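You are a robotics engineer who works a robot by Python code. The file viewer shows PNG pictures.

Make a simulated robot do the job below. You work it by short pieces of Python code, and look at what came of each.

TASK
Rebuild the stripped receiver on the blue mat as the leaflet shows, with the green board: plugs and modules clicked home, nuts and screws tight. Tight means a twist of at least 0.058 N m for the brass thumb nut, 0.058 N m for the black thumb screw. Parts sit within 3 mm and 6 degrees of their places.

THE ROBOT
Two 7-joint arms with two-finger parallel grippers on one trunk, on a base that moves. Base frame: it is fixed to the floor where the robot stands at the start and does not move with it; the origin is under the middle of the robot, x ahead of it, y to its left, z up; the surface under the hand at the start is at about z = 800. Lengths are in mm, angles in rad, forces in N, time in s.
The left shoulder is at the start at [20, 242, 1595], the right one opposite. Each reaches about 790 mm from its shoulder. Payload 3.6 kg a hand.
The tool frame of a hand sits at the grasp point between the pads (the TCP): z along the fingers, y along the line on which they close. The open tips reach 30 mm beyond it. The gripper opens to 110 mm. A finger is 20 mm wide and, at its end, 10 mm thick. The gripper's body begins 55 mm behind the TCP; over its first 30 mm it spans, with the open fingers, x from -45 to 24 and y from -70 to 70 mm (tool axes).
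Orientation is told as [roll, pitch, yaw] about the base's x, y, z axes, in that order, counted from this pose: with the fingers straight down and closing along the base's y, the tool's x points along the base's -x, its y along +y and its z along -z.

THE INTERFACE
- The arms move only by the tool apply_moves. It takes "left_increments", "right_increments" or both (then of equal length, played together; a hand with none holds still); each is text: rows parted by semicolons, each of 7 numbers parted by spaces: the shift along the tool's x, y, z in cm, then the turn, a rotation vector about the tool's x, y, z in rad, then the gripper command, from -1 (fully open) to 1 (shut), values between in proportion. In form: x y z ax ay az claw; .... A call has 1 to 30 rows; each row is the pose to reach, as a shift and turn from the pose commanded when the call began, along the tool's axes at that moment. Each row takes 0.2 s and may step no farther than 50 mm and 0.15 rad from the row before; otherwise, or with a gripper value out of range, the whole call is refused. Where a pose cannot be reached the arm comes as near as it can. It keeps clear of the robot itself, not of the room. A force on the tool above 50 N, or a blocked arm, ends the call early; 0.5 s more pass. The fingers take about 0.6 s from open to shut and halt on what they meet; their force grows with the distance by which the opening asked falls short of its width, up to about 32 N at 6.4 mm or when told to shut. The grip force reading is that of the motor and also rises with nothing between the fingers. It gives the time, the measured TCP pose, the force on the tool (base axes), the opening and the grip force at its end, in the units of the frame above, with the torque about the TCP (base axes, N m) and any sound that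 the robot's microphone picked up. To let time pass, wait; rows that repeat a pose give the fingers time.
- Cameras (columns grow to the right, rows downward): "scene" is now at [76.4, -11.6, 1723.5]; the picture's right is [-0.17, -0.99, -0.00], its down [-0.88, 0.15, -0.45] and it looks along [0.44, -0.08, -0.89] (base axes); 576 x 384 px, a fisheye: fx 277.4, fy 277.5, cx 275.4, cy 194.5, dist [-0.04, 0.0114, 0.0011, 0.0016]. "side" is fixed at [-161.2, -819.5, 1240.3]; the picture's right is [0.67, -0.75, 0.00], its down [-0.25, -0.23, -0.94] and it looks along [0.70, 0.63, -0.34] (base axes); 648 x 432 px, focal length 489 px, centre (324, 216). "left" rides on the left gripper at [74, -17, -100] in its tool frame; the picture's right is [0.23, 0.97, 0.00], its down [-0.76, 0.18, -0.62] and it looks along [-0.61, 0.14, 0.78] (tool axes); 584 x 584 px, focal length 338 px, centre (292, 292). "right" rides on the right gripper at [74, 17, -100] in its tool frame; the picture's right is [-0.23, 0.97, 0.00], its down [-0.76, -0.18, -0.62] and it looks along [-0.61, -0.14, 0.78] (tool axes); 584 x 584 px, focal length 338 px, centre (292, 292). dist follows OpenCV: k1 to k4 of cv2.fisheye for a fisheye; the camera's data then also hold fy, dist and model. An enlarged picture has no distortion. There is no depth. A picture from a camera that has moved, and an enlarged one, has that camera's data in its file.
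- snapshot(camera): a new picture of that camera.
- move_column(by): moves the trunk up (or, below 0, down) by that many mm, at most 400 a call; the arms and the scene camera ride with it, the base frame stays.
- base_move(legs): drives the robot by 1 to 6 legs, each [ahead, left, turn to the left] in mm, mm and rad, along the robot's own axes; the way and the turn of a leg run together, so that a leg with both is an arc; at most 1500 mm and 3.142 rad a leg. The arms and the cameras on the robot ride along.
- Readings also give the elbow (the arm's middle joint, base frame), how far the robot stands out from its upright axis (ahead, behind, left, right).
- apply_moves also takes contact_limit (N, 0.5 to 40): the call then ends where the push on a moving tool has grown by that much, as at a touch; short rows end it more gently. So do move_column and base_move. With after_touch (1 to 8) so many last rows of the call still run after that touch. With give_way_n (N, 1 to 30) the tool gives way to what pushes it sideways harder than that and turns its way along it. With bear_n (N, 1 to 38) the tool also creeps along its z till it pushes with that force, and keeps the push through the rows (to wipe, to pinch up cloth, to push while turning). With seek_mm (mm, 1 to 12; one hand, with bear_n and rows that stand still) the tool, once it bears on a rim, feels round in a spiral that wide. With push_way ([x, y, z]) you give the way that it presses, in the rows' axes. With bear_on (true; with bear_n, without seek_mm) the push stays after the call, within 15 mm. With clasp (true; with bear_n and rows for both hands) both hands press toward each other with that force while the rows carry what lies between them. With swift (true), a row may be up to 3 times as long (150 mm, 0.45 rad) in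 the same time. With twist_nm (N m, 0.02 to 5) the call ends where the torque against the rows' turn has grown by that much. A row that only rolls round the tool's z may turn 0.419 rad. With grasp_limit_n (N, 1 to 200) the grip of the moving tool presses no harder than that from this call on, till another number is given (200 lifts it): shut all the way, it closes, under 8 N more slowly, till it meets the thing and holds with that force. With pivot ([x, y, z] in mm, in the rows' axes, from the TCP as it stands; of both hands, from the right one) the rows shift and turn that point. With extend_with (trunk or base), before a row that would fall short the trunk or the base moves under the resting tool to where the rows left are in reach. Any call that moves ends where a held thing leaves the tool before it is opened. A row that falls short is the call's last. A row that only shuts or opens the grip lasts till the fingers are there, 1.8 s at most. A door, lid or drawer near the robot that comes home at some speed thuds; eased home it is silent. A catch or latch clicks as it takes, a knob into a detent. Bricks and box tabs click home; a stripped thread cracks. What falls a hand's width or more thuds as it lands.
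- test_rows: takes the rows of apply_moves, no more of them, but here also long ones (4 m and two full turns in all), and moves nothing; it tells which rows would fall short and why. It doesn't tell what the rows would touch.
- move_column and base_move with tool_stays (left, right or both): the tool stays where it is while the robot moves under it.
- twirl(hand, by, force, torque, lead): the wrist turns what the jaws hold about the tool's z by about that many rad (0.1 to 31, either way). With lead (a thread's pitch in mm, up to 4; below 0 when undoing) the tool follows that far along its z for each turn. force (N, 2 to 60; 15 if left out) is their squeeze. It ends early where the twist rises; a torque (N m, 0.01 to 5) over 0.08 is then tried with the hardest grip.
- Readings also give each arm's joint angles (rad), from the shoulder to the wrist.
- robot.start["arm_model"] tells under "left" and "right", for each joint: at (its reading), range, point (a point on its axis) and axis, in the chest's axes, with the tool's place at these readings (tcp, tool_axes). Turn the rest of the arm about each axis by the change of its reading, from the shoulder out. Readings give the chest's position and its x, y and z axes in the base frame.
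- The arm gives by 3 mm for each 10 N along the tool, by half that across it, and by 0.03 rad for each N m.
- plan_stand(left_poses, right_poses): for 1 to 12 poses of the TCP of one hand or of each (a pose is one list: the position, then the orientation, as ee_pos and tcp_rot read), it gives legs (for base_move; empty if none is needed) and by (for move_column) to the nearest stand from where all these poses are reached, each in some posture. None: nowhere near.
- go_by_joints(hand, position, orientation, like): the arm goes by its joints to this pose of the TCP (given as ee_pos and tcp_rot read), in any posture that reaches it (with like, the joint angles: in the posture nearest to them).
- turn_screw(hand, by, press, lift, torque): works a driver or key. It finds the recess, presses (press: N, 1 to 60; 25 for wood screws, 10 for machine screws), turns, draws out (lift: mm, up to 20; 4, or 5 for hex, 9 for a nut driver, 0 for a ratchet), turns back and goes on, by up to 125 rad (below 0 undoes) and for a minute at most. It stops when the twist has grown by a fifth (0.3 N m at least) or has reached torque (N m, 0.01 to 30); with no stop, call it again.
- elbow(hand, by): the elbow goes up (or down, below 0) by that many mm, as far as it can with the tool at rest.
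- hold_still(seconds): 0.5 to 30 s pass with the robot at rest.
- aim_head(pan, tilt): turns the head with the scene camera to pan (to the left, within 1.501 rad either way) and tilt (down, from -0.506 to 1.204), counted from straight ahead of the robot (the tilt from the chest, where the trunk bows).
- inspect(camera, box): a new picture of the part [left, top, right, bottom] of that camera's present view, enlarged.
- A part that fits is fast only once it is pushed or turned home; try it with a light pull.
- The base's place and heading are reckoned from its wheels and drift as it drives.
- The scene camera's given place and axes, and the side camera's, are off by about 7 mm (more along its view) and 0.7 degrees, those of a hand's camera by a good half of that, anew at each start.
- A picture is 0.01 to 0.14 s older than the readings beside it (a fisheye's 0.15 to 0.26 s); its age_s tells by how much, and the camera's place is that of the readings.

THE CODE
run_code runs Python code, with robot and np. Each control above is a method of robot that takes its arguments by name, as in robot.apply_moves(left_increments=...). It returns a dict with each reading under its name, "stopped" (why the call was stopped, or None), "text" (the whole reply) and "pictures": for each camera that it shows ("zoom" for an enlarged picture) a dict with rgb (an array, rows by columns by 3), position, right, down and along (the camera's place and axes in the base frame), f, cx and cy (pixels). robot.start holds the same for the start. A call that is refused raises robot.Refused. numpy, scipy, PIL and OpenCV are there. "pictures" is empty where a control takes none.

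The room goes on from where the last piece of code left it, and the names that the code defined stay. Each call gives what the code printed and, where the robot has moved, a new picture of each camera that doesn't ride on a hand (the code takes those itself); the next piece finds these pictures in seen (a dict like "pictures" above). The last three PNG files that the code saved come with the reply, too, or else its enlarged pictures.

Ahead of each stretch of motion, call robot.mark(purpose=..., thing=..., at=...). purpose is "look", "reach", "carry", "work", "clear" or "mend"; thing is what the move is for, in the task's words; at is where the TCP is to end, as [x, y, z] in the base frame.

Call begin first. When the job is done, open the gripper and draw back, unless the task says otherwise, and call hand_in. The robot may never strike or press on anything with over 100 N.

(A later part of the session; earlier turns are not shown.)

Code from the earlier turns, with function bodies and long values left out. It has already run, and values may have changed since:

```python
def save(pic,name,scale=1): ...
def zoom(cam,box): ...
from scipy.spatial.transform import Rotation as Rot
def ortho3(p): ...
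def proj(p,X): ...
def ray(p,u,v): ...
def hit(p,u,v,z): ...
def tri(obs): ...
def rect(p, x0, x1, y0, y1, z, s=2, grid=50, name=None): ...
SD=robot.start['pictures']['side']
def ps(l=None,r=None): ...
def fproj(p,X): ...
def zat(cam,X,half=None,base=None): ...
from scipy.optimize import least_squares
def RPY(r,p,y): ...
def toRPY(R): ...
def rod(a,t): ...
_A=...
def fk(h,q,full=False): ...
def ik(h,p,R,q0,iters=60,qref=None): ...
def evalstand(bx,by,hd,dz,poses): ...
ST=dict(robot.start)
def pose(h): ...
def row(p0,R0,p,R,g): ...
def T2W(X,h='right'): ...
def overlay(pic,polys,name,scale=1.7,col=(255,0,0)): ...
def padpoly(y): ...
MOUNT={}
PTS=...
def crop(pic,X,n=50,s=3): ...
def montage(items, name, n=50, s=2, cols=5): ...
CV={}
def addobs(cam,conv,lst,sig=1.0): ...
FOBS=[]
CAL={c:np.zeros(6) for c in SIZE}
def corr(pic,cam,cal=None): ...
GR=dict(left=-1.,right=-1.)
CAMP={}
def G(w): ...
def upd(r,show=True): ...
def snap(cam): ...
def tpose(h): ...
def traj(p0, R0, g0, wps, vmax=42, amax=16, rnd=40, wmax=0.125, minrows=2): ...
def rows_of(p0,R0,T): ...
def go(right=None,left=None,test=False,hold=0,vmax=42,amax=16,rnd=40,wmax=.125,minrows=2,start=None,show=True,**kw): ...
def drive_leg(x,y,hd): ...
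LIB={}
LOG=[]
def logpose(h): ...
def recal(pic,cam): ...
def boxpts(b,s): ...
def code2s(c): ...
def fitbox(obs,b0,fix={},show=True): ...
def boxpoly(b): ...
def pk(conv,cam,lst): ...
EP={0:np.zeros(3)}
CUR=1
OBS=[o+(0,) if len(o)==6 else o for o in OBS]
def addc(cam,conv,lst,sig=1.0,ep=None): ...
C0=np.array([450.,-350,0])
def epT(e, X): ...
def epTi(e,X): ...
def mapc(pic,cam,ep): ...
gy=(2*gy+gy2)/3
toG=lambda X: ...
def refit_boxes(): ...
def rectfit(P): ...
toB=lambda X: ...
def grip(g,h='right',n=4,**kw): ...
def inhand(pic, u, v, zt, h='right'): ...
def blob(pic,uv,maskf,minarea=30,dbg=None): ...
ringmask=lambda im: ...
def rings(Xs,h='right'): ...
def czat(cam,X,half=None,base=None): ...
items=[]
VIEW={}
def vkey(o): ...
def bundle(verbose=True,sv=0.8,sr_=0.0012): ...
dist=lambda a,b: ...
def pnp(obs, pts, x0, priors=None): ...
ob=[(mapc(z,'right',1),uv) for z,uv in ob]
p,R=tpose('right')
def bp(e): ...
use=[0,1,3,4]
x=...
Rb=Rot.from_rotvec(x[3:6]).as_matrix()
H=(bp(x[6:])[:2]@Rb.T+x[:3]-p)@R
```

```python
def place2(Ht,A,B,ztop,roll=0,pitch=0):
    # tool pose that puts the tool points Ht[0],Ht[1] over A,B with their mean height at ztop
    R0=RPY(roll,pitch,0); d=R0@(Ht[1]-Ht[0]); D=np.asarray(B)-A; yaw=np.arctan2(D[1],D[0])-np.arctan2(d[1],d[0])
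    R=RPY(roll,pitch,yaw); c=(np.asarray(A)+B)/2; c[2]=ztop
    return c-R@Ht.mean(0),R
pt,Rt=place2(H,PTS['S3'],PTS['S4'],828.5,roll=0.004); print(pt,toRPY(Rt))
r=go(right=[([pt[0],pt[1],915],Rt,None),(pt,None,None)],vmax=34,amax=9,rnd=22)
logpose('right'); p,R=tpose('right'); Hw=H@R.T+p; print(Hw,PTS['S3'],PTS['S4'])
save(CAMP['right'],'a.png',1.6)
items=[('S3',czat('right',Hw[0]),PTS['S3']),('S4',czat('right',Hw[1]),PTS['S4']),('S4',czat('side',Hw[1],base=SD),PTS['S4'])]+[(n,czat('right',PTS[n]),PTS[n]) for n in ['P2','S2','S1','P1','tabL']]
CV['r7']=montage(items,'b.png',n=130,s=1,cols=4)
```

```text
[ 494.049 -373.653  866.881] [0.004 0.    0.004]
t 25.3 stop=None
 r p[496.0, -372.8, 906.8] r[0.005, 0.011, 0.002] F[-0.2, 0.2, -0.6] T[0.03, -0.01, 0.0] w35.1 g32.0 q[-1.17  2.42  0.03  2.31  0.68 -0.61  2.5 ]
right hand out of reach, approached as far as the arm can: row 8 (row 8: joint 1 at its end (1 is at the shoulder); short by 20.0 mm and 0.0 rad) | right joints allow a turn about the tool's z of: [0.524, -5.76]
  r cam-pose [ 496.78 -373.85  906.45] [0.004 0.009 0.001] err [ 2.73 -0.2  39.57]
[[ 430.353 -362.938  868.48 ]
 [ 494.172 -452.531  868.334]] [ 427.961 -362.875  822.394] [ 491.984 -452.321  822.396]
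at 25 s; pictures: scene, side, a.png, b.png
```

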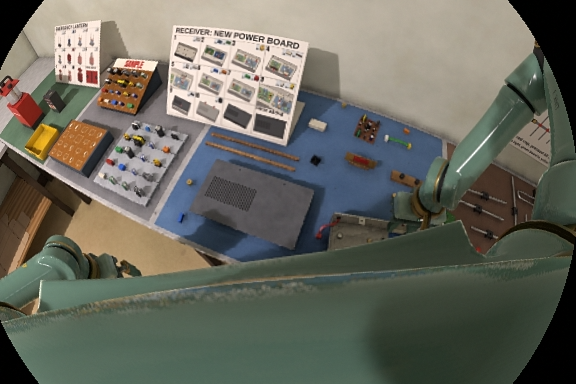

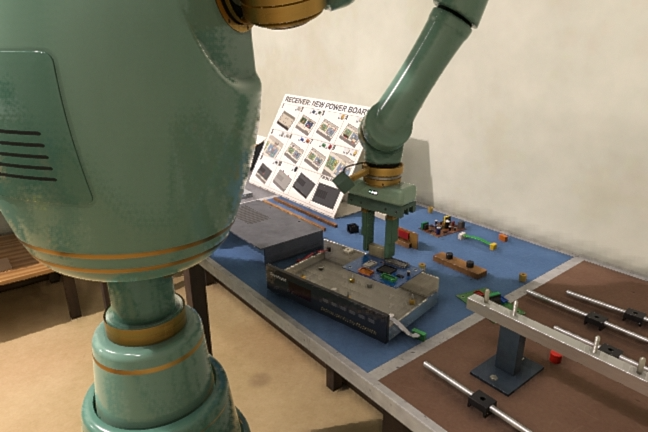

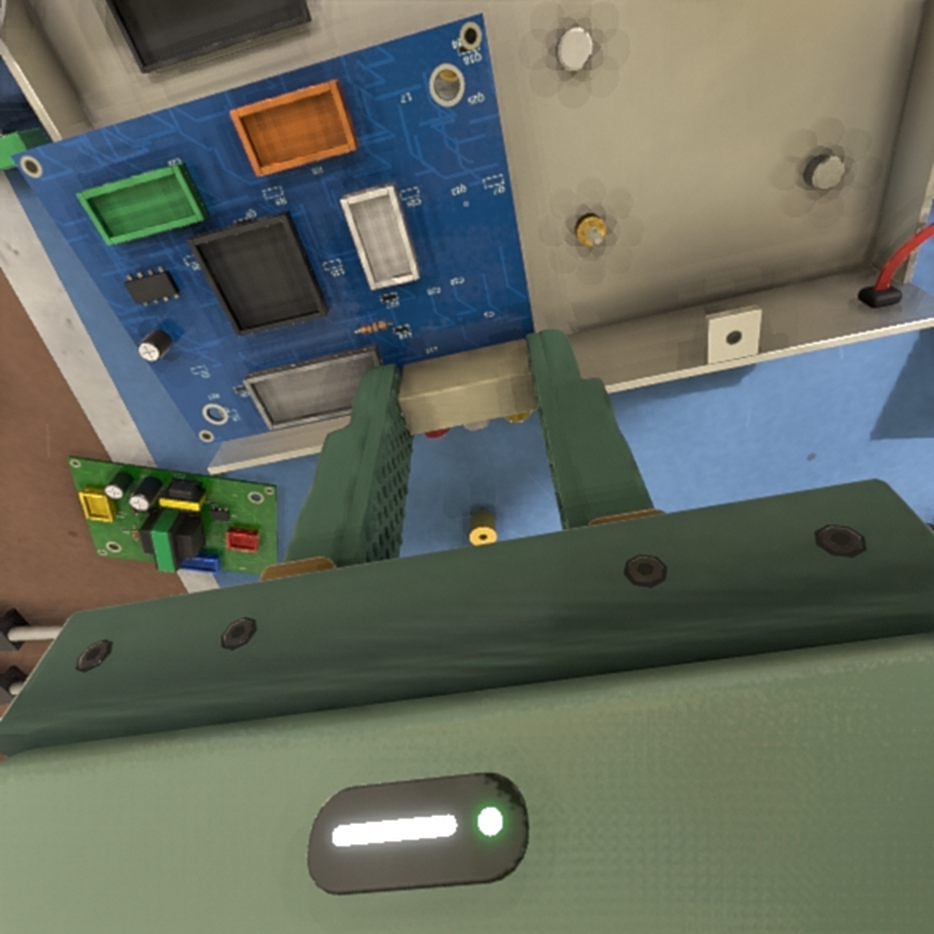

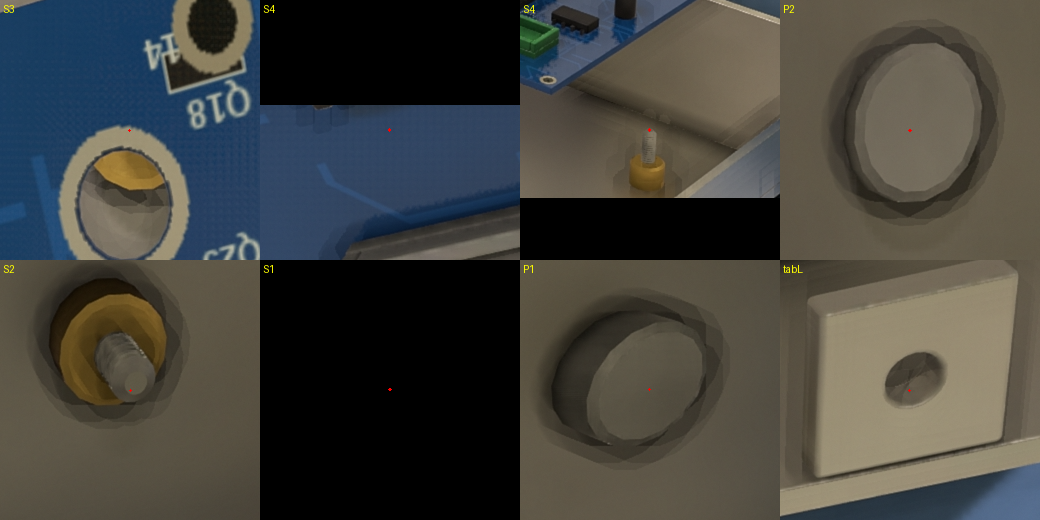

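```python
def chest(): 
    A=np.array(ST['chest axes']).T; U,S,Vt=np.linalg.svd(A); return np.array(ST['chest position']),U@Vt
def selfmotion(h,p,R,q0,ch=None,step=.12,n=30,pr=True):
    c,A=ch or chest(); pc,Rc=A.T@(p-c),A.T@R; rg=_A[h][5]; out=[]
    def solve(q):
        for it in range(25):
            pp,RR,pts,axs=fk(h,q,True); e=np.r_[(pc-pp)/300,Rot.from_matrix(Rc@RR.T).as_rotvec()]; J=np.vstack([np.cross(axs,pp-pts).T/300,axs.T])
            dq=J.T@np.linalg.solve(J@J.T+1e-5*np.eye(6),e); q=q+dq*min(1,.3/max(np.abs(dq).max(),1e-9))
            if np.abs(e).max()<1e-4: break
        return q,J,pts
    q0,J0,_=solve(np.array(q0,float)); n0=np.linalg.svd(J0)[2][-1]
    for sg in(-1,1):
        q=q0.copy(); d=sg*n0; L=[]
        for i in range(n):
            q,J,pts=solve(q); L.append((q.copy(),A@pts[3]+c,np.minimum(q-rg[:,0],rg[:,1]-q).min()))
            if L[-1][2]<-.25: break
            nn=np.linalg.svd(J)[2][-1]; d=nn*np.sign(nn@d); q=q+step*d
        out=(L[::-1] if sg<0 else out+L[1:])
    if pr:
        for q,e,m in out: print(q.round(2),e.round(),'%.2f'%m)
    return out
print(ST['right_elbow'],ST['chest position'])
o=selfmotion('right',*tpose('right'),ST['right_joint angles'],step=.3)
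```

```text
[575.1, -473.0, 1358.5] [186.7, -139.5, 1309.3]
[-1.44  1.92  0.55  2.3   1.12 -1.04  1.96] [ 502. -588. 1292.] -0.29
[-1.31  2.02  0.36  2.3   1.06 -0.93  2.04] [ 522. -568. 1311.] -0.16
[-1.23  2.16  0.22  2.3   0.96 -0.81  2.16] [ 544. -539. 1330.] -0.08
[-1.19  2.29  0.11  2.3   0.83 -0.69  2.31] [ 563. -505. 1347.] -0.04
[-1.18  2.42  0.04  2.3   0.68 -0.61  2.5 ] [ 576. -472. 1358.] -0.03
[-1.18  2.53 -0.02  2.3   0.51 -0.55  2.71] [ 585. -442. 1364.] -0.02
[-1.18  2.62 -0.07  2.3   0.34 -0.51  2.92] [ 591. -414. 1368.] -0.06
[-1.19  2.71 -0.12  2.3   0.16 -0.5   3.14] [ 594. -388. 1369.] -0.15
[-1.2   2.8  -0.16  2.3  -0.01 -0.5   3.37] [ 596. -362. 1369.] -0.37
at 25 s; pictures: none, as the robot has not moved
```

```python
print(ST['chest axes'])
def chest_at(z,base=None):
    bx,by_,hd=base or (168.2,-145.3,.352)
    bow=float(np.interp(z,[900,1135,1345,1400,1600],[.42,.1996,.043,0.003,0])); f=float(np.interp(z,[900,1135,1345,1400,1600],[150,68.8,11.5,1,0]))
    Rz=rod([0,0,1],hd); return np.array([bx,by_,z])+Rz@[f,0,0],Rz@rod([0,1,0],bow)
print(chest_at(1309))
for zc in [1309,1280,1250,1230]:
    for zt_ in [906,880,867,850]:
        o=selfmotion('right',np.array([494,-373.6,zt_]),RPY(0,0,0),ST['right_joint angles'],ch=chest_at(zc),step=.1,n=8,pr=False); b=max(o,key=lambda t:t[2]); print(zc,zt_,b[0].round(2),b[1].round(),round(b[2],2))
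```

```text
[[0.9369, 0.3442, -0.0613], [-0.3448, 0.9387, 0.0], [0.0575, 0.0212, 0.9981]]
(array([ 188.215, -137.948, 1309.   ]), array([[ 0.936, -0.345,  0.066],
       [ 0.344,  0.939,  0.024],
       [-0.07 ,  0.   ,  0.998]]))
1309 906 [-1.17  2.48 -0.    2.32  0.56 -0.6   2.66] [ 583. -454. 1359.] -0.02
1309 880 [-1.28  2.58 -0.01  2.24  0.37 -0.58  2.88] [ 595. -424. 1337.] -0.13
1309 867 [-1.33  2.61 -0.01  2.2   0.31 -0.57  2.96] [ 598. -413. 1324.] -0.18
1309 850 [-1.42  2.39  0.18  2.15  0.61 -0.66  2.54] [ 580. -475. 1297.] -0.27
1280 906 [-1.03  2.44 -0.05  2.41  0.63 -0.63  2.57] [ 579. -467. 1356.] 0.1
1280 880 [-1.15  2.42  0.01  2.34  0.6  -0.65  2.6 ] [ 585. -468. 1328.] 0.01
1280 867 [-1.2   2.49 -0.    2.31  0.48 -0.62  2.74] [ 594. -447. 1319.] -0.05
1280 850 [-1.27  2.56 -0.01  2.26  0.36 -0.61  2.9 ] [ 601. -426. 1304.] -0.12
1250 906 [-0.88  2.53 -0.16  2.51  0.53 -0.57  2.68] [ 581. -447. 1362.] 0.01
1250 880 [-0.99  2.46 -0.09  2.44  0.56 -0.63  2.65] [ 587. -460. 1330.] 0.07
1250 867 [-1.05  2.37 -0.02  2.41  0.66 -0.69  2.53] [ 583. -483. 1310.] 0.1
1250 850 [-1.13  2.4   0.    2.36  0.59 -0.68  2.61] [ 591. -472. 1295.] 0.02
1230 906 [-0.78  2.58 -0.22  2.56  0.48 -0.53  2.74] [ 578. -435. 1366.] -0.05
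1230 880 [-0.9   2.54 -0.16  2.51  0.46 -0.59  2.77] [ 591. -439. 1335.] 0.01
1230 867 [-0.95  2.49 -0.12  2.48  0.5  -0.63  2.72] [ 593. -451. 1318.] 0.04
1230 850 [-1.03  2.48 -0.08  2.43  0.49 -0.65  2.73] [ 598. -452. 1299.] 0.08
at 25 s; pictures: none, as the robot has not moved
```

```python
qc=np.array(ST['right_joint angles'])
for (x,y,z) in [(496,-400,915),(496,-420,915),(496,-440,915),(496,-460,915),(496,-374,960),(496,-400,960),(496,-420,960)]:
    o=selfmotion('right',np.array([x,y,z]),RPY(0,0,0),qc,step=.12,n=60,pr=False)
    ms=np.array([t[2] for t in o]); ez=np.array([t[1][2] for t in o])
    i=int(np.argmax([t[1][2] if t[2]>0.02 else -1 for t in o])); 
    a=i
    while a>0 and ms[a-1]>0.02:a-=1
    b=i
    while b<len(o)-1 and ms[b+1]>0.02:b+=1
    print((x,y,z),o[a][0].round(2),o[a][1].round(),'|',o[b][0].round(2),o[b][1].round(), 'minq1 %.2f'%min(t[0][0] for t in o[a:b+1]))
q,e,pts=ik('right',chest()[1].T@(np.array([494,-374,906])-chest()[0]),chest()[1].T@RPY(0,0,0),[0.2,1.2,-1,2.3,1.2,-1.5,1.7],qref=[0.2,1.2,-1,2.3,1.2,-1.5,1.7]); print(q,e)
o=selfmotion('right',np.array([494,-374,906.]),RPY(0,0,0),q,step=.3)
```

```text
(496, -400, 915) [-1.13  1.97  0.16  2.32  1.03 -0.88  1.97] [ 506. -583. 1329.] | [-1.12  2.51 -0.14  2.32  0.35 -0.51  2.79] [ 580. -451. 1377.] minq1 -1.13
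(496, -420, 915) [-1.08  1.76  0.18  2.31  1.12 -0.99  1.76] [ 459. -622. 1309.] | [-1.11  2.53 -0.23  2.31  0.16 -0.48  2.93] [ 579. -450. 1381.] minq1 -1.11
(496, -440, 915) [ 1.73  1.59 -2.54  2.29  1.21 -1.12  1.57] [ 407. -648. 1286.] | [-1.08  2.47 -0.28  2.29  0.11 -0.45  2.89] [ 572. -469. 1383.] minq1 -1.08
(496, -460, 915) [ 1.73  1.68 -2.52  2.27  1.24 -1.13  1.46] [ 382. -657. 1283.] | [-1.06  2.44 -0.35  2.27 -0.01 -0.41  2.94] [ 568. -479. 1385.] minq1 -1.06
(496, -374, 960) [-1.09  1.84  0.35  2.44  1.28 -1.17  1.92] [ 480. -607. 1321.] | [-0.94  2.51 -0.11  2.44  0.67 -0.54  2.54] [ 565. -456. 1419.] minq1 -1.09
(496, -400, 960) [-1.08  1.6   0.41  2.43  1.35 -1.31  1.74] [ 424. -641. 1293.] | [-0.91  2.52 -0.23  2.43  0.46 -0.46  2.65] [ 562. -457. 1426.] minq1 -1.08
(496, -420, 960) [ 1.84  1.66 -2.48  2.42  1.38 -1.35  1.63] [ 391. -654. 1284.] | [-0.9   2.53 -0.32  2.42  0.26 -0.41  2.78] [ 560. -457. 1430.] minq1 -0.90
[ 0.215  1.33  -0.944  2.311  1.236 -1.439  1.783] 1.4882968686741462e-13
[ 0.33 -0.7   1.07  2.31  0.2  -2.19 -0.12] [ 301. -160. 1067.] -0.30
[ 0.21 -0.65  0.94  2.31  0.33 -2.29  0.05] [ 283. -181. 1050.] -0.24
[ 0.11 -0.57  0.82  2.31  0.47 -2.39  0.22] [ 266. -206. 1036.] -0.17
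[ 0.02 -0.49  0.71  2.31  0.61 -2.48  0.41] [ 252. -233. 1024.] -0.09
[-0.06 -0.4   0.62  2.31  0.76 -2.56  0.59] [ 239. -264. 1014.] -0.00
[-0.13 -0.3   0.53  2.31  0.92 -2.62  0.79] [ 229. -298. 1007.] 0.10
[-0.2  -0.18  0.44  2.31  1.07 -2.66  0.98] [ 222. -338. 1003.] 0.20
[-0.26 -0.03  0.35  2.31  1.2  -2.65  1.16] [ 220. -385. 1004.] 0.20
[-0.32  0.15  0.25  2.31  1.29 -2.57  1.31] [ 225. -440. 1012.] 0.20
[-0.36  0.35  0.15  2.31  1.33 -2.43  1.42] [ 240. -496. 1030.] 0.20
[-0.38  0.55  0.05  2.31  1.34 -2.25  1.5 ] [ 263. -544. 1057.] 0.20
[-0.38  0.75 -0.05  2.31  1.34 -2.07  1.56] [ 294. -583. 1089.] 0.20
[-0.35  0.94 -0.18  2.31  1.32 -1.88  1.62] [ 328. -609. 1124.] 0.20
[-0.27  1.09 -0.33  2.31  1.3  -1.72  1.68] [ 360. -624. 1156.] 0.20
[-0.14  1.21 -0.52  2.31  1.27 -1.59  1.72] [ 387. -629. 1183.] 0.20
[ 0.03  1.29 -0.73  2.31  1.25 -1.5   1.76] [ 407. -629. 1202.] 0.20
[ 0.22  1.33 -0.94  2.31  1.24 -1.44  1.78] [ 421. -627. 1215.] 0.20
[ 0.41  1.36 -1.16  2.31  1.22 -1.39  1.8 ] [ 431. -625. 1225.] 0.20
[ 0.61  1.37 -1.38  2.31  1.21 -1.35  1.82] [ 441. -623. 1234.] 0.20
[ 0.81  1.37 -1.6   2.31  1.2  -1.31  1.84] [ 449. -620. 1242.] 0.20
[ 1.01  1.37 -1.82  2.31  1.18 -1.27  1.86] [ 457. -617. 1250.] 0.20
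[ 1.21  1.35 -2.03  2.31  1.17 -1.22  1.88] [ 466. -612. 1258.] 0.20
[ 1.4   1.32 -2.25  2.31  1.15 -1.17  1.91] [ 477. -606. 1268.] 0.20
[ 1.59  1.27 -2.47  2.31  1.12 -1.11  1.95] [ 491. -597. 1281.] 0.10
[ 1.75  1.19 -2.67  2.31  1.07 -1.02  2.01] [ 509. -581. 1297.] -0.10
[ 1.86  1.07 -2.84  2.31  1.   -0.9   2.11] [ 531. -558. 1317.] -0.27
at 25 s; pictures: none, as the robot has not moved
```

```python
def simjoint(h,qa,qb,pts_tool,n=11):
    c,A=chest()
    for t in np.linspace(0,1,n):
        p,R=fk(h,qa+(qb-qa)*t); P=(np.array(pts_tool)@R.T+p)@A.T+c
        print('%.1f'%t,(A@p+c).round(),toRPY(A@R).round(2),'lowest',P[:,2].min().round(),'x',P[:,0].min().round(),P[:,0].max().round(),'y',P[:,1].min().round(),P[:,1].max().round())
brd=[[34+a*41.5,-34+b*54.3,40] for a in(-1,1) for b in(-1,1)]
for qb in [[0.03,1.29,-0.73,2.31,1.25,-1.5,1.76],[-0.27,1.09,-0.33,2.31,1.3,-1.72,1.68],[-.38,.75,-.05,2.31,1.34,-2.07,1.56]]:
    simjoint('right',qc,np.array(qb),brd); print()
```

```text
0.0 [ 496. -374.  909.] [0.   0.01 0.  ] lowest 868.0 x 420.0 504.0 y -462.0 -353.0
0.1 [ 524. -408.  923.] [-0.05 -0.09 -0.05] lowest 875.0 x 448.0 536.0 y -498.0 -386.0
0.2 [ 540. -439.  935.] [-0.09 -0.16 -0.1 ] lowest 882.0 x 462.0 556.0 y -531.0 -415.0
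0.3 [ 546. -463.  943.] [-0.12 -0.21 -0.15] lowest 886.0 x 465.0 564.0 y -557.0 -438.0
0.4 [ 544. -480.  945.] [-0.15 -0.23 -0.19] lowest 887.0 x 460.0 563.0 y -574.0 -454.0
0.5 [ 537. -487.  942.] [-0.15 -0.22 -0.22] lowest 884.0 x 451.0 556.0 y -581.0 -459.0
0.6 [ 528. -484.  935.] [-0.15 -0.19 -0.23] lowest 879.0 x 439.0 546.0 y -577.0 -455.0
0.7 [ 518. -470.  926.] [-0.13 -0.15 -0.22] lowest 873.0 x 429.0 534.0 y -563.0 -440.0
0.8 [ 509. -446.  917.] [-0.1  -0.1  -0.18] lowest 868.0 x 421.0 523.0 y -538.0 -417.0
0.9 [ 501. -414.  910.] [-0.06 -0.05 -0.11] lowest 865.0 x 418.0 512.0 y -505.0 -388.0
1.0 [ 495. -375.  906.] [-0. -0. -0.] lowest 866.0 x 419.0 503.0 y -463.0 -354.0

0.0 [ 496. -374.  909.] [0.   0.01 0.  ] lowest 868.0 x 420.0 504.0 y -462.0 -353.0
0.1 [ 522. -400.  919.] [-0.03 -0.09 -0.05] lowest 872.0 x 446.0 534.0 y -490.0 -378.0
0.2 [ 537. -425.  928.] [-0.07 -0.16 -0.09] lowest 875.0 x 460.0 553.0 y -517.0 -402.0
0.3 [ 544. -446.  934.] [-0.1  -0.21 -0.13] lowest 878.0 x 465.0 562.0 y -539.0 -422.0
0.4 [ 543. -461.  936.] [-0.13 -0.22 -0.16] lowest 878.0 x 462.0 562.0 y -555.0 -436.0
0.5 [ 537. -469.  934.] [-0.14 -0.22 -0.19] lowest 876.0 x 453.0 556.0 y -563.0 -443.0
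0.6 [ 528. -467.  928.] [-0.14 -0.19 -0.19] lowest 872.0 x 443.0 546.0 y -561.0 -440.0
0.7 [ 518. -456.  921.] [-0.13 -0.15 -0.19] lowest 868.0 x 432.0 534.0 y -549.0 -429.0
0.8 [ 509. -436.  914.] [-0.1  -0.09 -0.15] lowest 865.0 x 423.0 522.0 y -529.0 -409.0
0.9 [ 500. -408.  908.] [-0.06 -0.04 -0.09] lowest 864.0 x 418.0 511.0 y -499.0 -383.0
1.0 [ 494. -372.  906.] [ 0.01  0.   -0.01] lowest 865.0 x 417.0 501.0 y -460.0 -351.0

0.0 [ 496. -374.  909.] [0.   0.01 0.  ] lowest 868.0 x 420.0 504.0 y -462.0 -353.0
0.1 [ 524. -398.  918.] [-0.03 -0.11 -0.05] lowest 870.0 x 449.0 537.0 y -487.0 -375.0
0.2 [ 542. -422.  927.] [-0.06 -0.19 -0.09] lowest 872.0 x 466.0 558.0 y -513.0 -398.0
0.3 [ 549. -443.  933.] [-0.1  -0.25 -0.13] lowest 874.0 x 472.0 569.0 y -536.0 -419.0
0.4 [ 549. -460.  934.] [-0.13 -0.27 -0.16] lowest 874.0 x 469.0 570.0 y -554.0 -435.0
0.5 [ 542. -468.  932.] [-0.16 -0.26 -0.19] lowest 872.0 x 460.0 563.0 y -563.0 -443.0
0.6 [ 532. -468.  927.] [-0.17 -0.22 -0.2 ] lowest 869.0 x 447.0 551.0 y -562.0 -442.0
0.7 [ 521. -458.  920.] [-0.16 -0.17 -0.19] lowest 865.0 x 435.0 538.0 y -552.0 -432.0
0.8 [ 510. -438.  913.] [-0.13 -0.11 -0.15] lowest 863.0 x 425.0 524.0 y -532.0 -413.0
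0.9 [ 501. -410.  908.] [-0.08 -0.05 -0.09] lowest 863.0 x 419.0 512.0 y -502.0 -386.0
1.0 [ 495. -375.  907.] [-0. -0.  0.] lowest 866.0 x 419.0 503.0 y -463.0 -354.0
at 25 s; pictures: none, as the robot has not moved
```

```python
robot.mark(purpose='mend',thing='blue board',at=[494,-374,925])
r=go(right=[([496,-374,958],None,None)],vmax=30,amax=14)
qb=[-0.27,1.12,-0.36,2.38,1.3,-1.72,1.68]
c,A=chest(); qb,e,pts=ik('right',A.T@(np.array([pt[0],pt[1],922])-c),A.T@Rt,qb,qref=qb); print(qb,e)
simjoint('right',np.array(ST['right_joint angles']),qb,brd)
```

```text
t 26.6 stop=None
 r p[494.6, -373.8, 957.4] r[0.005, 0.011, 0.002] F[0.4, 0.1, -0.9] T[0.04, -0.04, 0.0] w35.1 g32.4 q[-0.92  2.34 -0.04  2.44  0.92 -0.65  2.26]
right joints allow a turn about the tool's z of: [1.047, -5.585]
  r cam-pose [ 495.92 -374.56  958.19] [0.004 0.01  0.002] err [-0.08 -0.56  0.19]
[-0.259  1.152 -0.326  2.354  1.341 -1.718  1.713] 3.481532516686458e-13
0.0 [ 495. -374.  960.] [0.01 0.01 0.  ] lowest 919.0 x 419.0 502.0 y -463.0 -354.0
0.1 [ 510. -392.  963.] [-0.02 -0.05 -0.04] lowest 918.0 x 434.0 520.0 y -481.0 -370.0
0.2 [ 520. -408.  964.] [-0.04 -0.1  -0.07] lowest 916.0 x 442.0 533.0 y -498.0 -384.0
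0.3 [ 525. -421.  963.] [-0.06 -0.13 -0.1 ] lowest 913.0 x 446.0 539.0 y -512.0 -396.0
0.4 [ 525. -430.  960.] [-0.07 -0.14 -0.12] lowest 909.0 x 445.0 541.0 y -522.0 -404.0
0.5 [ 523. -435.  955.] [-0.08 -0.14 -0.13] lowest 904.0 x 441.0 538.0 y -527.0 -408.0
0.6 [ 518. -434.  949.] [-0.08 -0.12 -0.14] lowest 898.0 x 435.0 533.0 y -526.0 -407.0
0.7 [ 512. -427.  941.] [-0.07 -0.1  -0.13] lowest 893.0 x 429.0 525.0 y -519.0 -401.0
0.8 [ 506. -415.  934.] [-0.06 -0.07 -0.1 ] lowest 888.0 x 424.0 517.0 y -506.0 -389.0
0.9 [ 499. -397.  927.] [-0.03 -0.03 -0.06] lowest 884.0 x 420.0 509.0 y -487.0 -373.0
1.0 [ 494. -374.  922.] [0. 0. 0.] lowest 882.0 x 418.0 502.0 y -462.0 -353.0
at 27 s; pictures: scene, side
```

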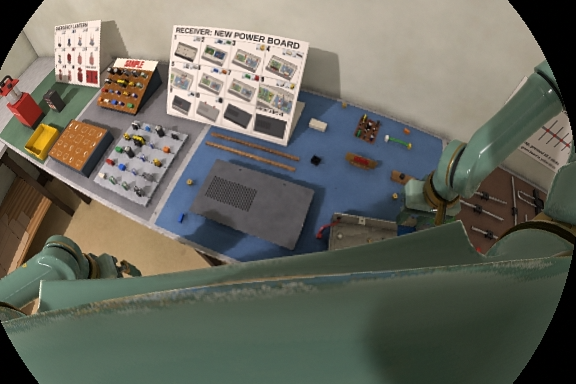

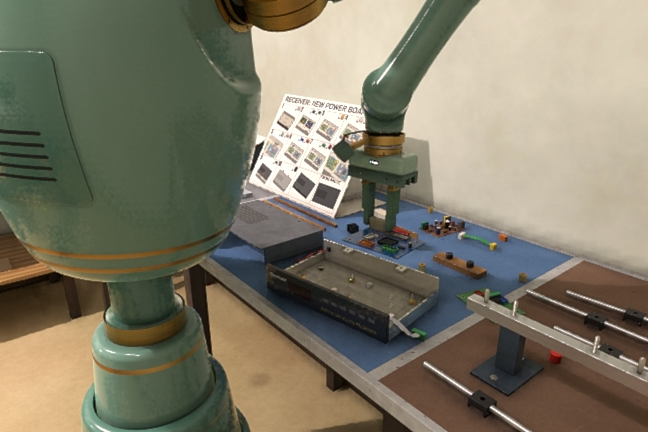

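```python
addc('right',CV['r7'],[(917.5,122),(134.5,383),(646.5,383),(915.5,379.5)],sig=2)
r=upd(robot.go_by_joints(hand='right',position=[float(pt[0]),float(pt[1]),922.],orientation=[float(a) for a in toRPY(Rt)],like=[float(a) for a in qb]))
print(r['right_elbow'],r['chest position'])
logpose('right'); p,R=tpose('right'); print(p,toRPY(R))
bundle(['S3','S4','P2','S2'])
ob=rings(H@R.T+p)
go(right=[(pt,Rt,None)],test=True)
```

```text
t 29.0 stop=None
 r p[494.4, -373.1, 921.4] r[0.001, -0.001, 0.0] F[1.2, 0.6, -0.2] T[-0.01, -0.03, 0.04] w35.1 g32.2 q[-0.22  1.19 -0.37  2.36  1.34 -1.69  1.74]
[376.7, -631.0, 1177.4] [185.2, -139.8, 1305.3]
[ 493.835 -374.282  921.205] [-0.001  0.     0.002]
scene [ 1.975  6.337 -3.781] [-0.221  0.416 -0.408]
side [ 6.006  1.81  -1.255] [-0.472  0.073  0.225]
left [-0.419 -1.555 -0.566] [ 0.05  -0.394 -0.065]
right [-1.062  2.313 -1.075] [-0.008  0.246  0.206]
epoch 0 [-1.48   2.015  0.001]
P2 [ 433.1  -326.82  811.76] sc0.5 si0.2 ri0.2 le0.1 ri0.5 ri0.6
S2 [ 484.99 -326.49  822.05] si0.1 ri0.5 sc0.4 ri0.2
S3 [ 427.84 -362.53  821.67] si0.2 ri0.2 sc0.3
S4 [ 491.89 -452.1   821.77] si0.0 sc0.0
fingers [-0.2 -0.3  0.2  1.   0.3 -0.3  0.2  0.4 -0.2 -0.2  0.6  0.8 -0.4  0.  -0.1 -1.1]
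  ring [1.6 2.3] [127.  155.8] 0.999
  ring [0.1 0.5] [68.1 97.1] 0.999
4 rows: every row is in reach
at 29 s; pictures: scene, side, 299_zoom.png, 300_zoom.png
```

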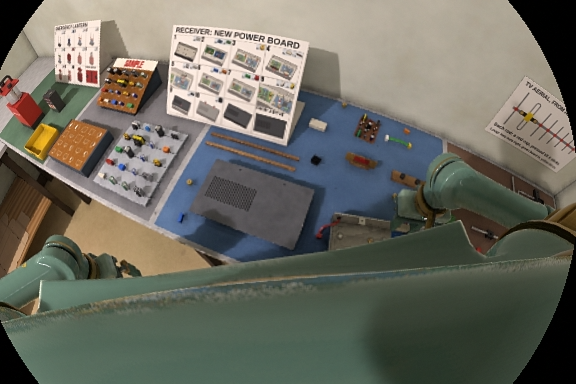

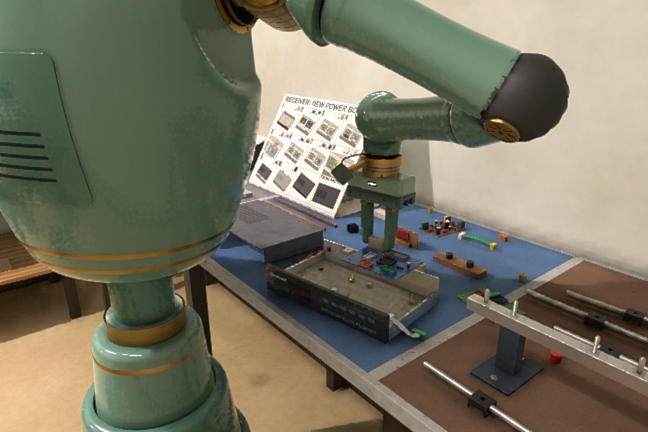

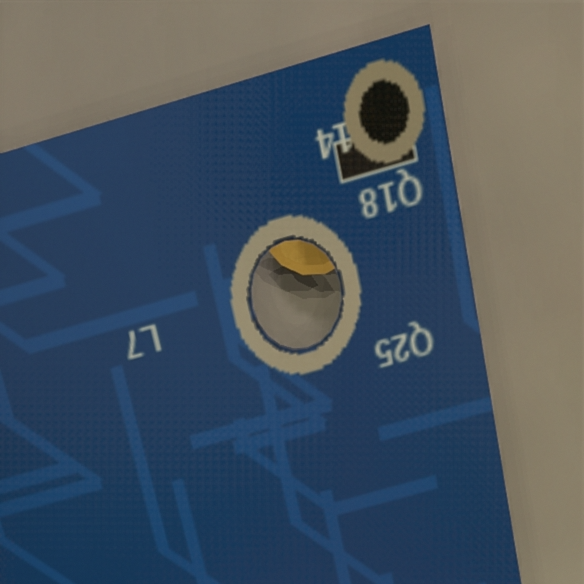

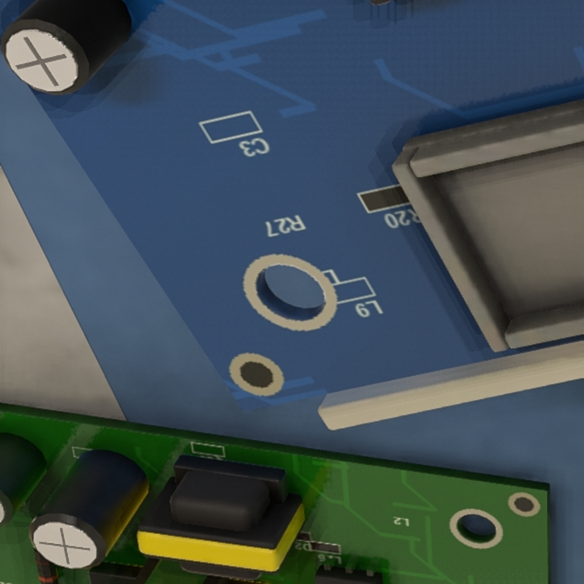

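```python
robot.mark(purpose='carry',thing='blue board',at=[494,-374,851])
pt,Rt=place2(H,PTS['S3'],PTS['S4'],827,roll=0.004)
r=go(right=[(pt,Rt,None)],vmax=25,amax=10)
logpose('right'); p,R=tpose('right'); Hw=H@R.T+p; print(Hw,PTS['S3'],PTS['S4'])
items=[('S3',czat('right',Hw[0]),PTS['S3']),('S4',czat('right',Hw[1]),PTS['S4']),('S4',czat('side',Hw[1],base=SD),PTS['S4'])]+[(n,czat('right',PTS[n]),PTS[n]) for n in ['P2','S2','P1','tabL']]
CV['r8']=montage(items,'b.png',n=140,s=1,cols=4)
overlay(items[2][1],[[Hw[1]],[PTS['S4']],[Hw[0]]],'a.png',1.6)
```

```text
t 30.4 stop=None
 r p[494.1, -371.5, 864.4] r[0.011, 0.002, 0.003] F[0.4, 0.1, -0.7] T[0.06, -0.05, -0.02] w35.1 g31.8 q[-0.23  1.06 -0.44  2.2   1.19 -1.6   1.6 ]
right joints allow a turn about the tool's z of: [2.094, -4.712]
  r cam-pose [ 495.31 -373.39  864.96] [0.01  0.002 0.003] err [ 1.35 -0.01 -0.43]
[[ 429.138 -362.303  826.594]
 [ 493.06  -451.823  826.301]] [ 427.836 -362.533  821.671] [ 491.895 -452.1    821.774]
at 30 s; pictures: scene, side, b.png, a.png
```

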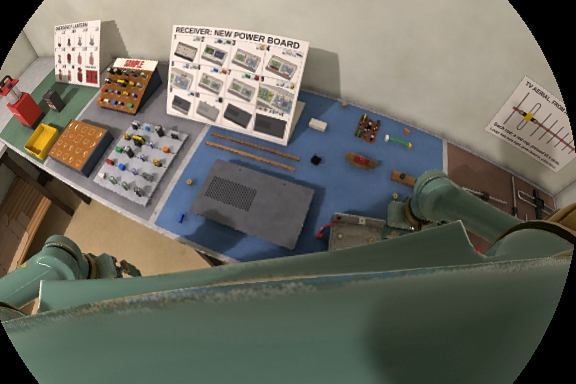

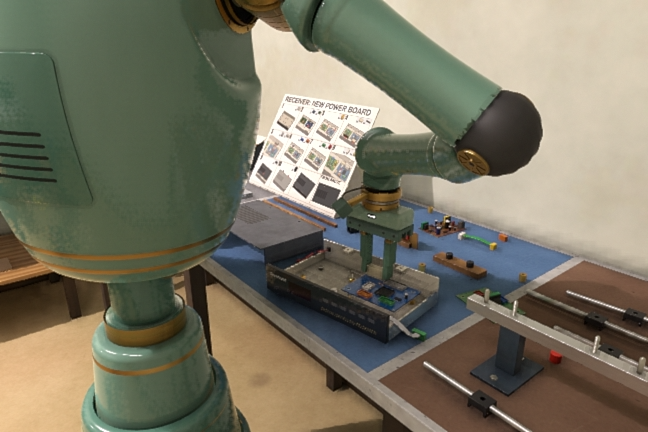

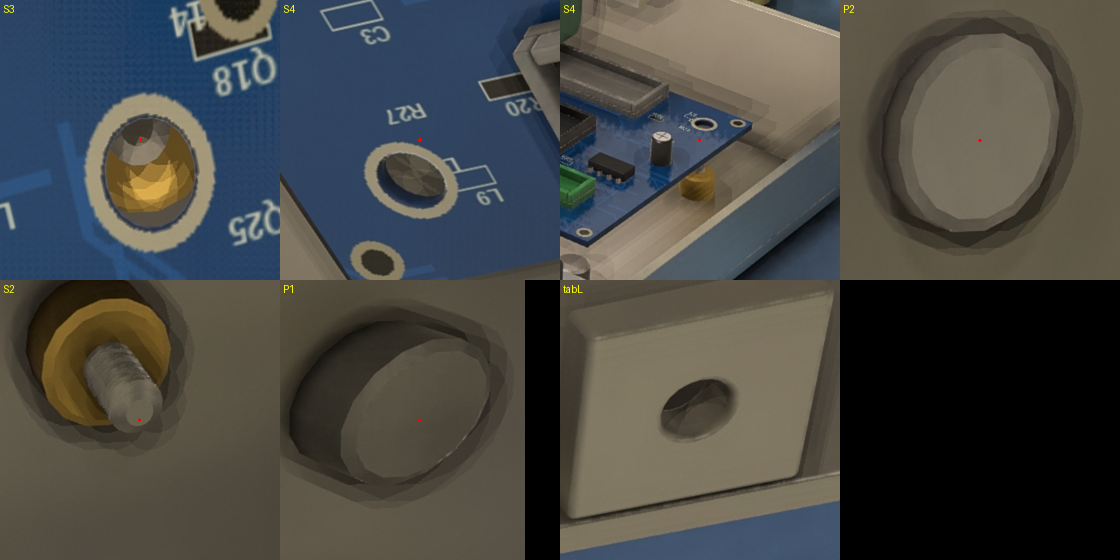

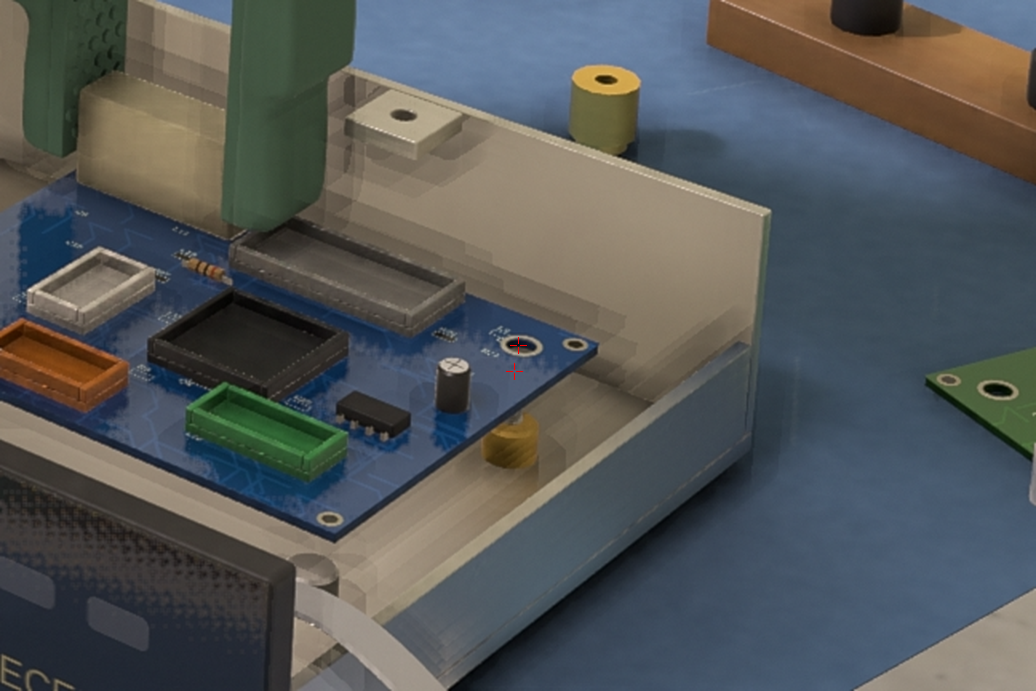

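```python
def localize(conv,lst,sig=2.,sz=.7,syaw=.002,add=True):
    obs=[conv(u,v) for u,v in lst]
    if add: addc('right',conv,lst,sig=sig)
    c=np.mean([PTS[o[0]] for o in obs],0)
    def T(x,X): return rod([0,0,1],x[3])@(np.asarray(X)-c)+c+x[:3]
    def res(x): return np.r_[np.concatenate([(proj(pic,T(x,PTS[n]))-[u,v])/sig for n,pic,u,v in obs]),x[:2]/20,x[2]/sz,x[3]/syaw]
    s=least_squares(res,np.zeros(4)); print('  local shift',s.x,'res',(s.fun[:-4]*sig).round(1))
    return lambda X:T(s.x,X)
Tl=localize(CV['r8'],[(140,132),(981,126),(139,412),(417,410),(698,409.5)])
def down(p1,R1,dz,step=1.2,g=None,lim=4,h='right',pre=2,axis=(0,0,-1),**kw):
    # rows: first to (p1,R1), then along axis by dz
    p0,R0=tpose(h); g=GR[h] if g is None else g; T=[]
    for i in range(pre): 
        t=min(1,(i+1)/max(1,pre-1)); T.append((p0+(p1-p0)*t,R0@Rot.from_rotvec(Rot.from_matrix(R0.T@R1).as_rotvec()*t).as_matrix(),g))
    n=int(np.ceil(dz/step)); T+=[(p1+np.array(axis)*dz*(i+1)/n,R1,g) for i in range(n)]
    if lim: kw['contact_limit']=lim
    r=robot.apply_moves(**{h+'_increments':rows_of(p0,R0,T)},**kw); GR[h]=g; upd(r)
    p,R=tpose(h); print('  now',p.round(2),toRPY(R).round(4),'moved',(p-p0).round(2)); return r
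pt,Rt=place2(H,Tl(PTS['S3']),Tl(PTS['S4']),826,roll=0.007,pitch=.002); print(pt,toRPY(Rt))
r=down(pt,Rt,13.5,step=1.3,lim=4)
p,R=tpose('right'); Hw=H@R.T+p; print(Hw)
items=[('S3',czat('right',Hw[0]),Hw[0]),('S4',czat('right',Hw[1]),Hw[1]),('S4',czat('side',Hw[1],base=SD),Hw[1])]
montage(items,'b.png',n=180,s=1,cols=3)
```

```text
local shift [-0.492  0.11  -0.542  0.   ] res [ 0.1 -2.9 -2.   4.2  0.  -1.5  1.6  0.7  0.6 -0.2]
[ 493.556 -373.382  864.413] [0.007 0.002 0.004]
t 33.5 stop=None
 r p[492.1, -371.5, 852.2] r[0.005, 0.005, 0.009] F[-1.3, 0.6, -0.4] T[-0.01, 0.01, -0.01] w35.1 g32.5 q[-0.22  1.02 -0.46  2.16  1.15 -1.59  1.58]
right joints allow a turn about the tool's z of: [2.094, -4.712]
  now [ 494.24 -372.76  852.4 ] [0.004 0.002 0.007] moved [ -1.06   0.64 -12.56]
[[ 428.049 -362.196  813.931]
 [ 492.378 -451.425  814.212]]
at 34 s; pictures: scene, side, b.png
```

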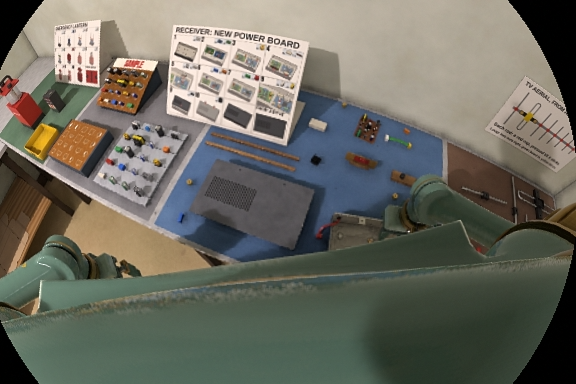

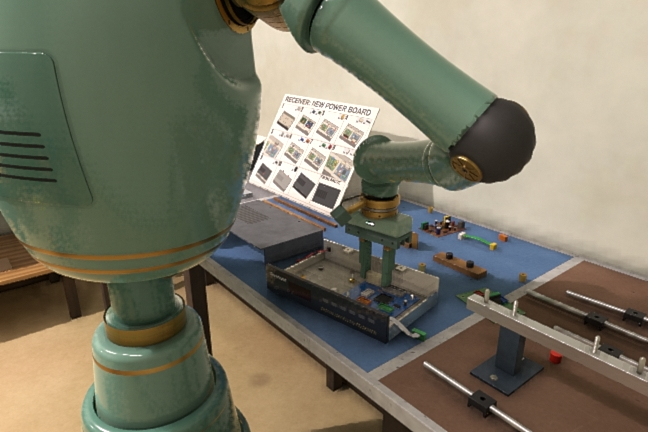

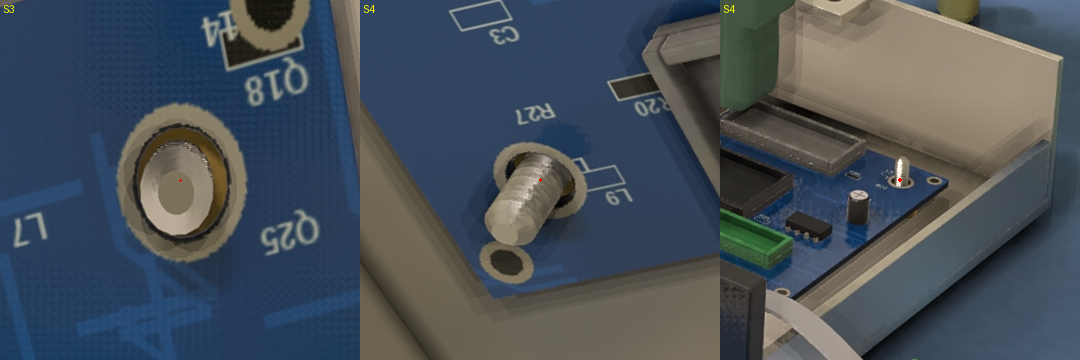

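```python
p,R=tpose('right')
p0,R0_=p,R
T=[(p+[0,0,-.8],R,1.),(p+[0,0,-1.4],R,1.),(p+[0,0,-1.4],R,G(38)),(p+[0,0,-1.4],R,G(44)),(p+[0,0,-1.4],R,G(44))]
r=upd(robot.apply_moves(right_increments=rows_of(p0,R0_,T))); GR['right']=G(44)
robot.mark(purpose='reach',thing='green board',at=[588,-552.5,838])
gc=(PTS['gh1']+PTS['gh2'])/2; gt=gc+rod([0,0,1],gy)@[2,-2,0]
mv=dict(right=[([p[0],p[1],905],None,None),([gt[0]-10,gt[1]+15,905],RPY(0,0,gy),None),([gt[0],gt[1],872],None,G(40))],rnd=30,vmax=38,amax=13)
go(**mv,test=True)
r=go(**mv); print(r['right_elbow'])
logpose('right')
ob=rings([PTS['gh1'],PTS['gh2']]); print([hit(z,*uv,gc[2])-PTS[n] for (z,uv),n in zip(ob,['gh1','gh2'])])
zg2=czat('right',gc,half=140); save(zg2,'a.png',1.7)
save(czat('side',[460,-410,815],base=SD),'b.png',1.5)
```

```text
t 34.8 stop=None
 r p[492.5, -373.4, 851.3] r[0.004, -0.004, 0.006] F[0.0, -0.6, -0.1] T[0.0, -0.03, 0.01] w44.2 g0.6 q[-0.24  1.01 -0.44  2.17  1.14 -1.6   1.57]
right joints allow a turn about the tool's z of: [2.094, -4.712]
10 rows: every row is in reach
t 37.8 stop=None
 r p[586.2, -554.2, 870.7] r[0.0, 0.007, -0.424] F[-0.5, 0.4, 1.0] T[0.03, 0.02, 0.01] w40.6 g0.1 q[-0.61  1.37  0.01  1.74  1.56 -1.12  1.28]
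right joints allow a turn about the tool's z of: [1.745, -4.189]
  r cam-pose [ 587.8  -553.65  871.5 ] [ 0.     0.007 -0.424] err [ 0.51 -1.05 -0.5 ]
[377.6, -654.8, 1234.0]
  ring [-0.9 12.6] [ 89.2 103.8] 0.999
  ring [27.2  3.4] [20.2 45.8] 0.579
[array([ 0.757, -0.52 , -0.006]), array([1.949, 1.89 , 0.006])]
at 38 s; pictures: scene, side, a.png, b.png
```

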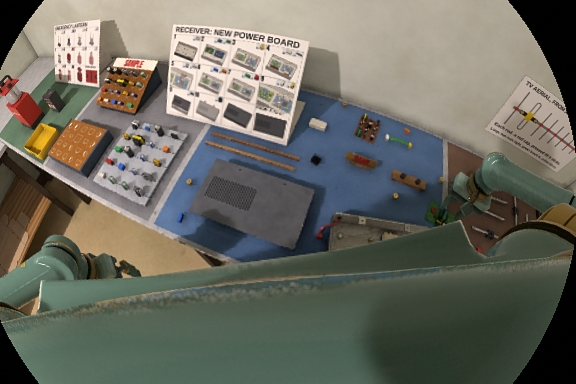

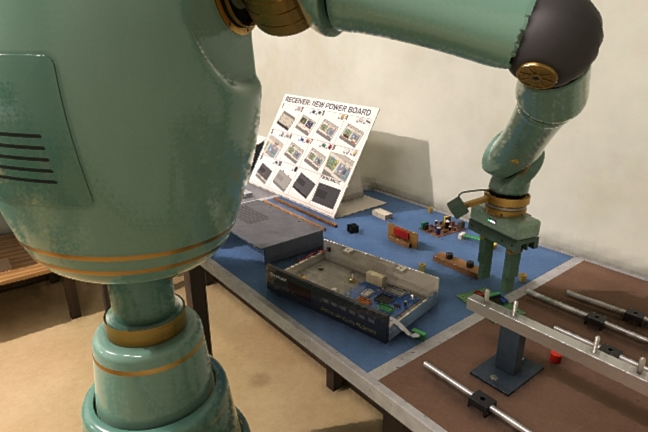

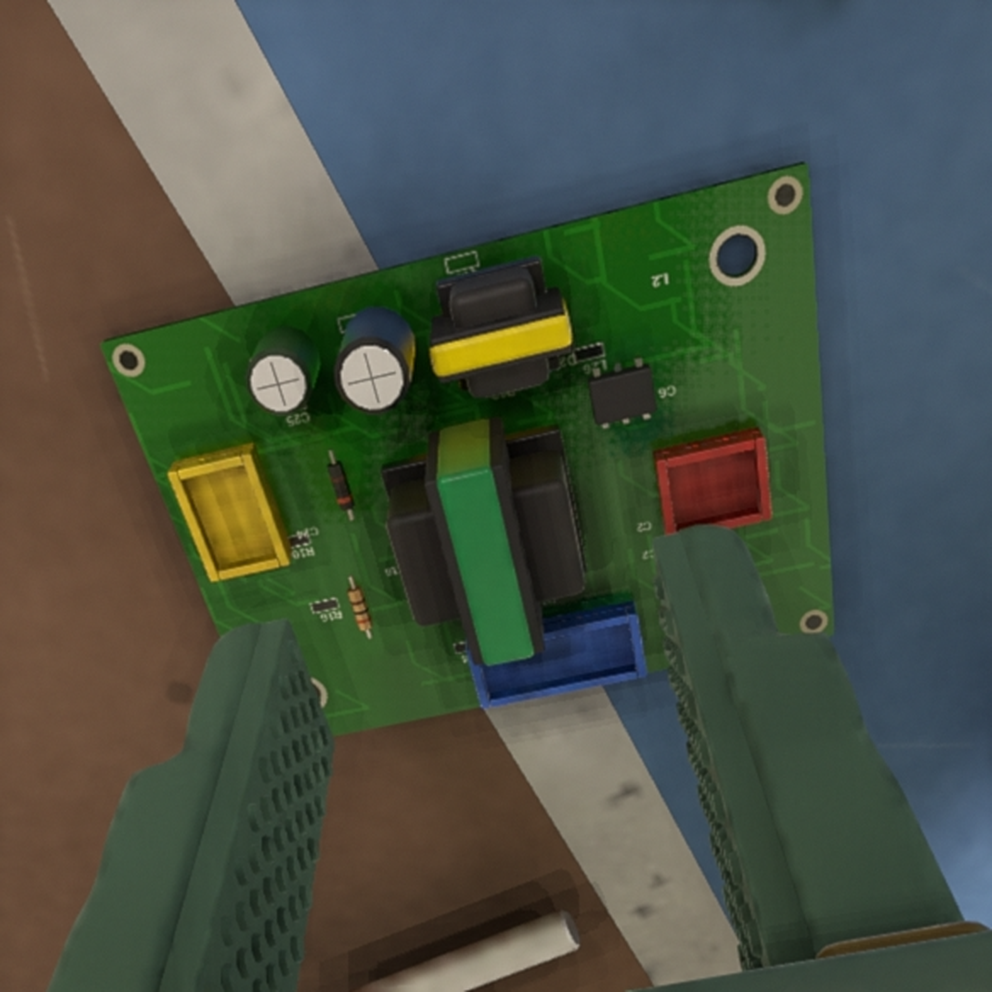

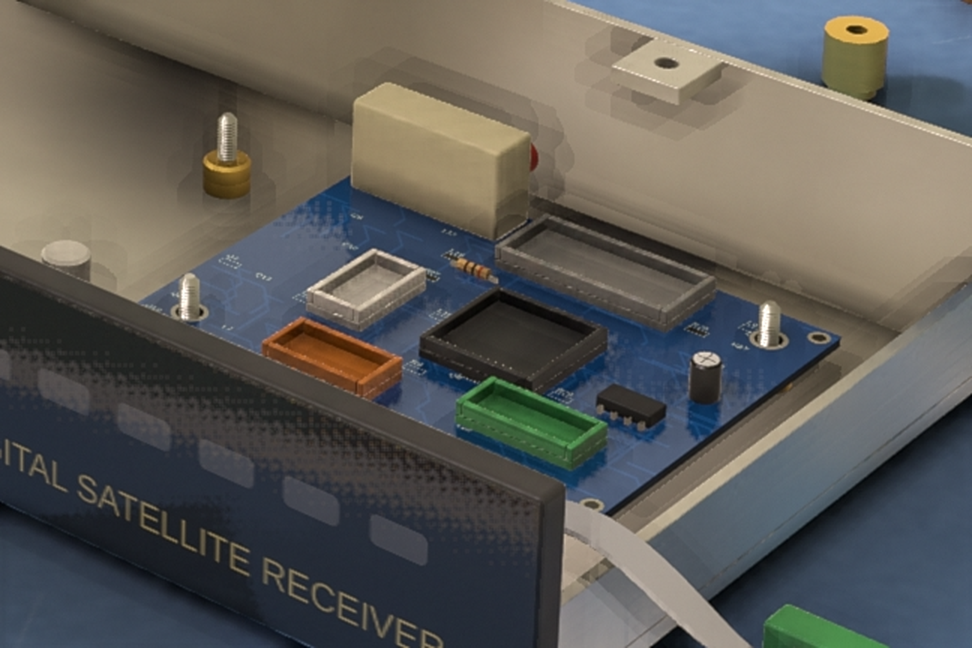

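```python
k=1.7; LIB['green_close']=zg2
Gm=np.array([[-25.96,38.9,0],[25.96,-38.9,0],[-31.66,45.57,0],[-31.66,-45.57,0],[31.66,45.57,0],[31.66,-45.57,0]])
uvs=[(737.5,256),None,(785.5,195),(128.5,360.5),(814,622.5),None]
use=[0,2,3,4]
x=pnp([(zg2,np.array(uvs[i])/k) for i in use],Gm[use],np.r_[gc,0,0,gy],lambda x:np.r_[x[3]/.002,x[4]/.002]); print(x,gc)
gcl,gyl=x[:3],x[5]; toG=lambda X: rod([0,0,1],-gyl)@(X-gcl)
SOCKG={}
for n,c in dict(red=[(763,435),(655,458),(666,535),(773,519)],yellow=[(252,452),(169,470),(209,582),(289,565)],fuse=[(639,613),(470,646),(484,708),(648,676)]).items():
    cc,yw,Lx,Ly=rectfit([toG(hit(zg2,u/k,v/k,gcl[2]+5)) for u,v in c]); SOCKG[n]=cc; print(n,cc,round(yw,3),round(Lx,1),round(Ly,1))
print([toG(hit(zg2,u/k,v/k,gcl[2]+20.3)).round(1) for u,v in [(490,470),(440,481),(483,665),(533,657)]],[toG(hit(zg2,u/k,v/k,gcl[2]+1.5)).round(1) for u,v in [(560,434),(382,468)]])
gt=gcl+rod([0,0,1],gyl)@[1.5,-1.8,0]; gt[2]=gcl[2]+38; print(gt)
r=go(right=[(gt,RPY(0,0,gyl),None)],vmax=20,amax=10)
r=grip(1.,n=1)
save(snap('right'),'a.png',1.6)
```

```text
pnp res [ 0.2 -0.6 -0.2  0.4  0.   0.1 -0.1  0.2  0.   0. ]
[ 586.77  -550.422  800.619    0.       0.      -0.427] [ 586.284 -549.957  800.011]
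red [ 3.229 31.77   5.   ] -0.02 12.5 15.6
yellow [ -8.26  -38.407   5.   ] -0.027 17.8 12.7
fuse [26.399  4.498  5.   ] -0.013 11.6 27.1
[array([-12.5,   1.8,  20.3]), array([-12.6,  -5. ,  20.3]), array([15.7, -5.7, 20.3]), array([16. ,  1.7, 20.3])] [array([-8.3, 11.4,  1.5]), array([ -9.3, -15. ,   1.5])]
[ 587.39  -552.681  838.619]
t 38.8 stop=None
 r p[584.3, -552.3, 838.6] r[0.003, 0.001, -0.425] F[-0.7, 0.0, -0.6] T[-0.01, 0.01, 0.02] w40.1 g0.0 q[-0.43  1.24 -0.14  1.66  1.47 -1.16  1.25]
right joints allow a turn about the tool's z of: [1.745, -4.189]
  r cam-pose [ 585.51 -552.46  838.04] [ 0.002 -0.001 -0.424] err [-1.88  0.23 -0.58]
t 39.5 stop=None
 r p[584.6, -551.9, 838.9] r[0.003, 0.001, -0.425] F[-0.5, -0.5, 0.0] T[-0.01, 0.0, 0.02] w25.0 g32.1 q[-0.42  1.24 -0.14  1.66  1.47 -1.16  1.25]
right joints allow a turn about the tool's z of: [1.745, -4.189]
at 40 s; pictures: scene, side, a.png
```

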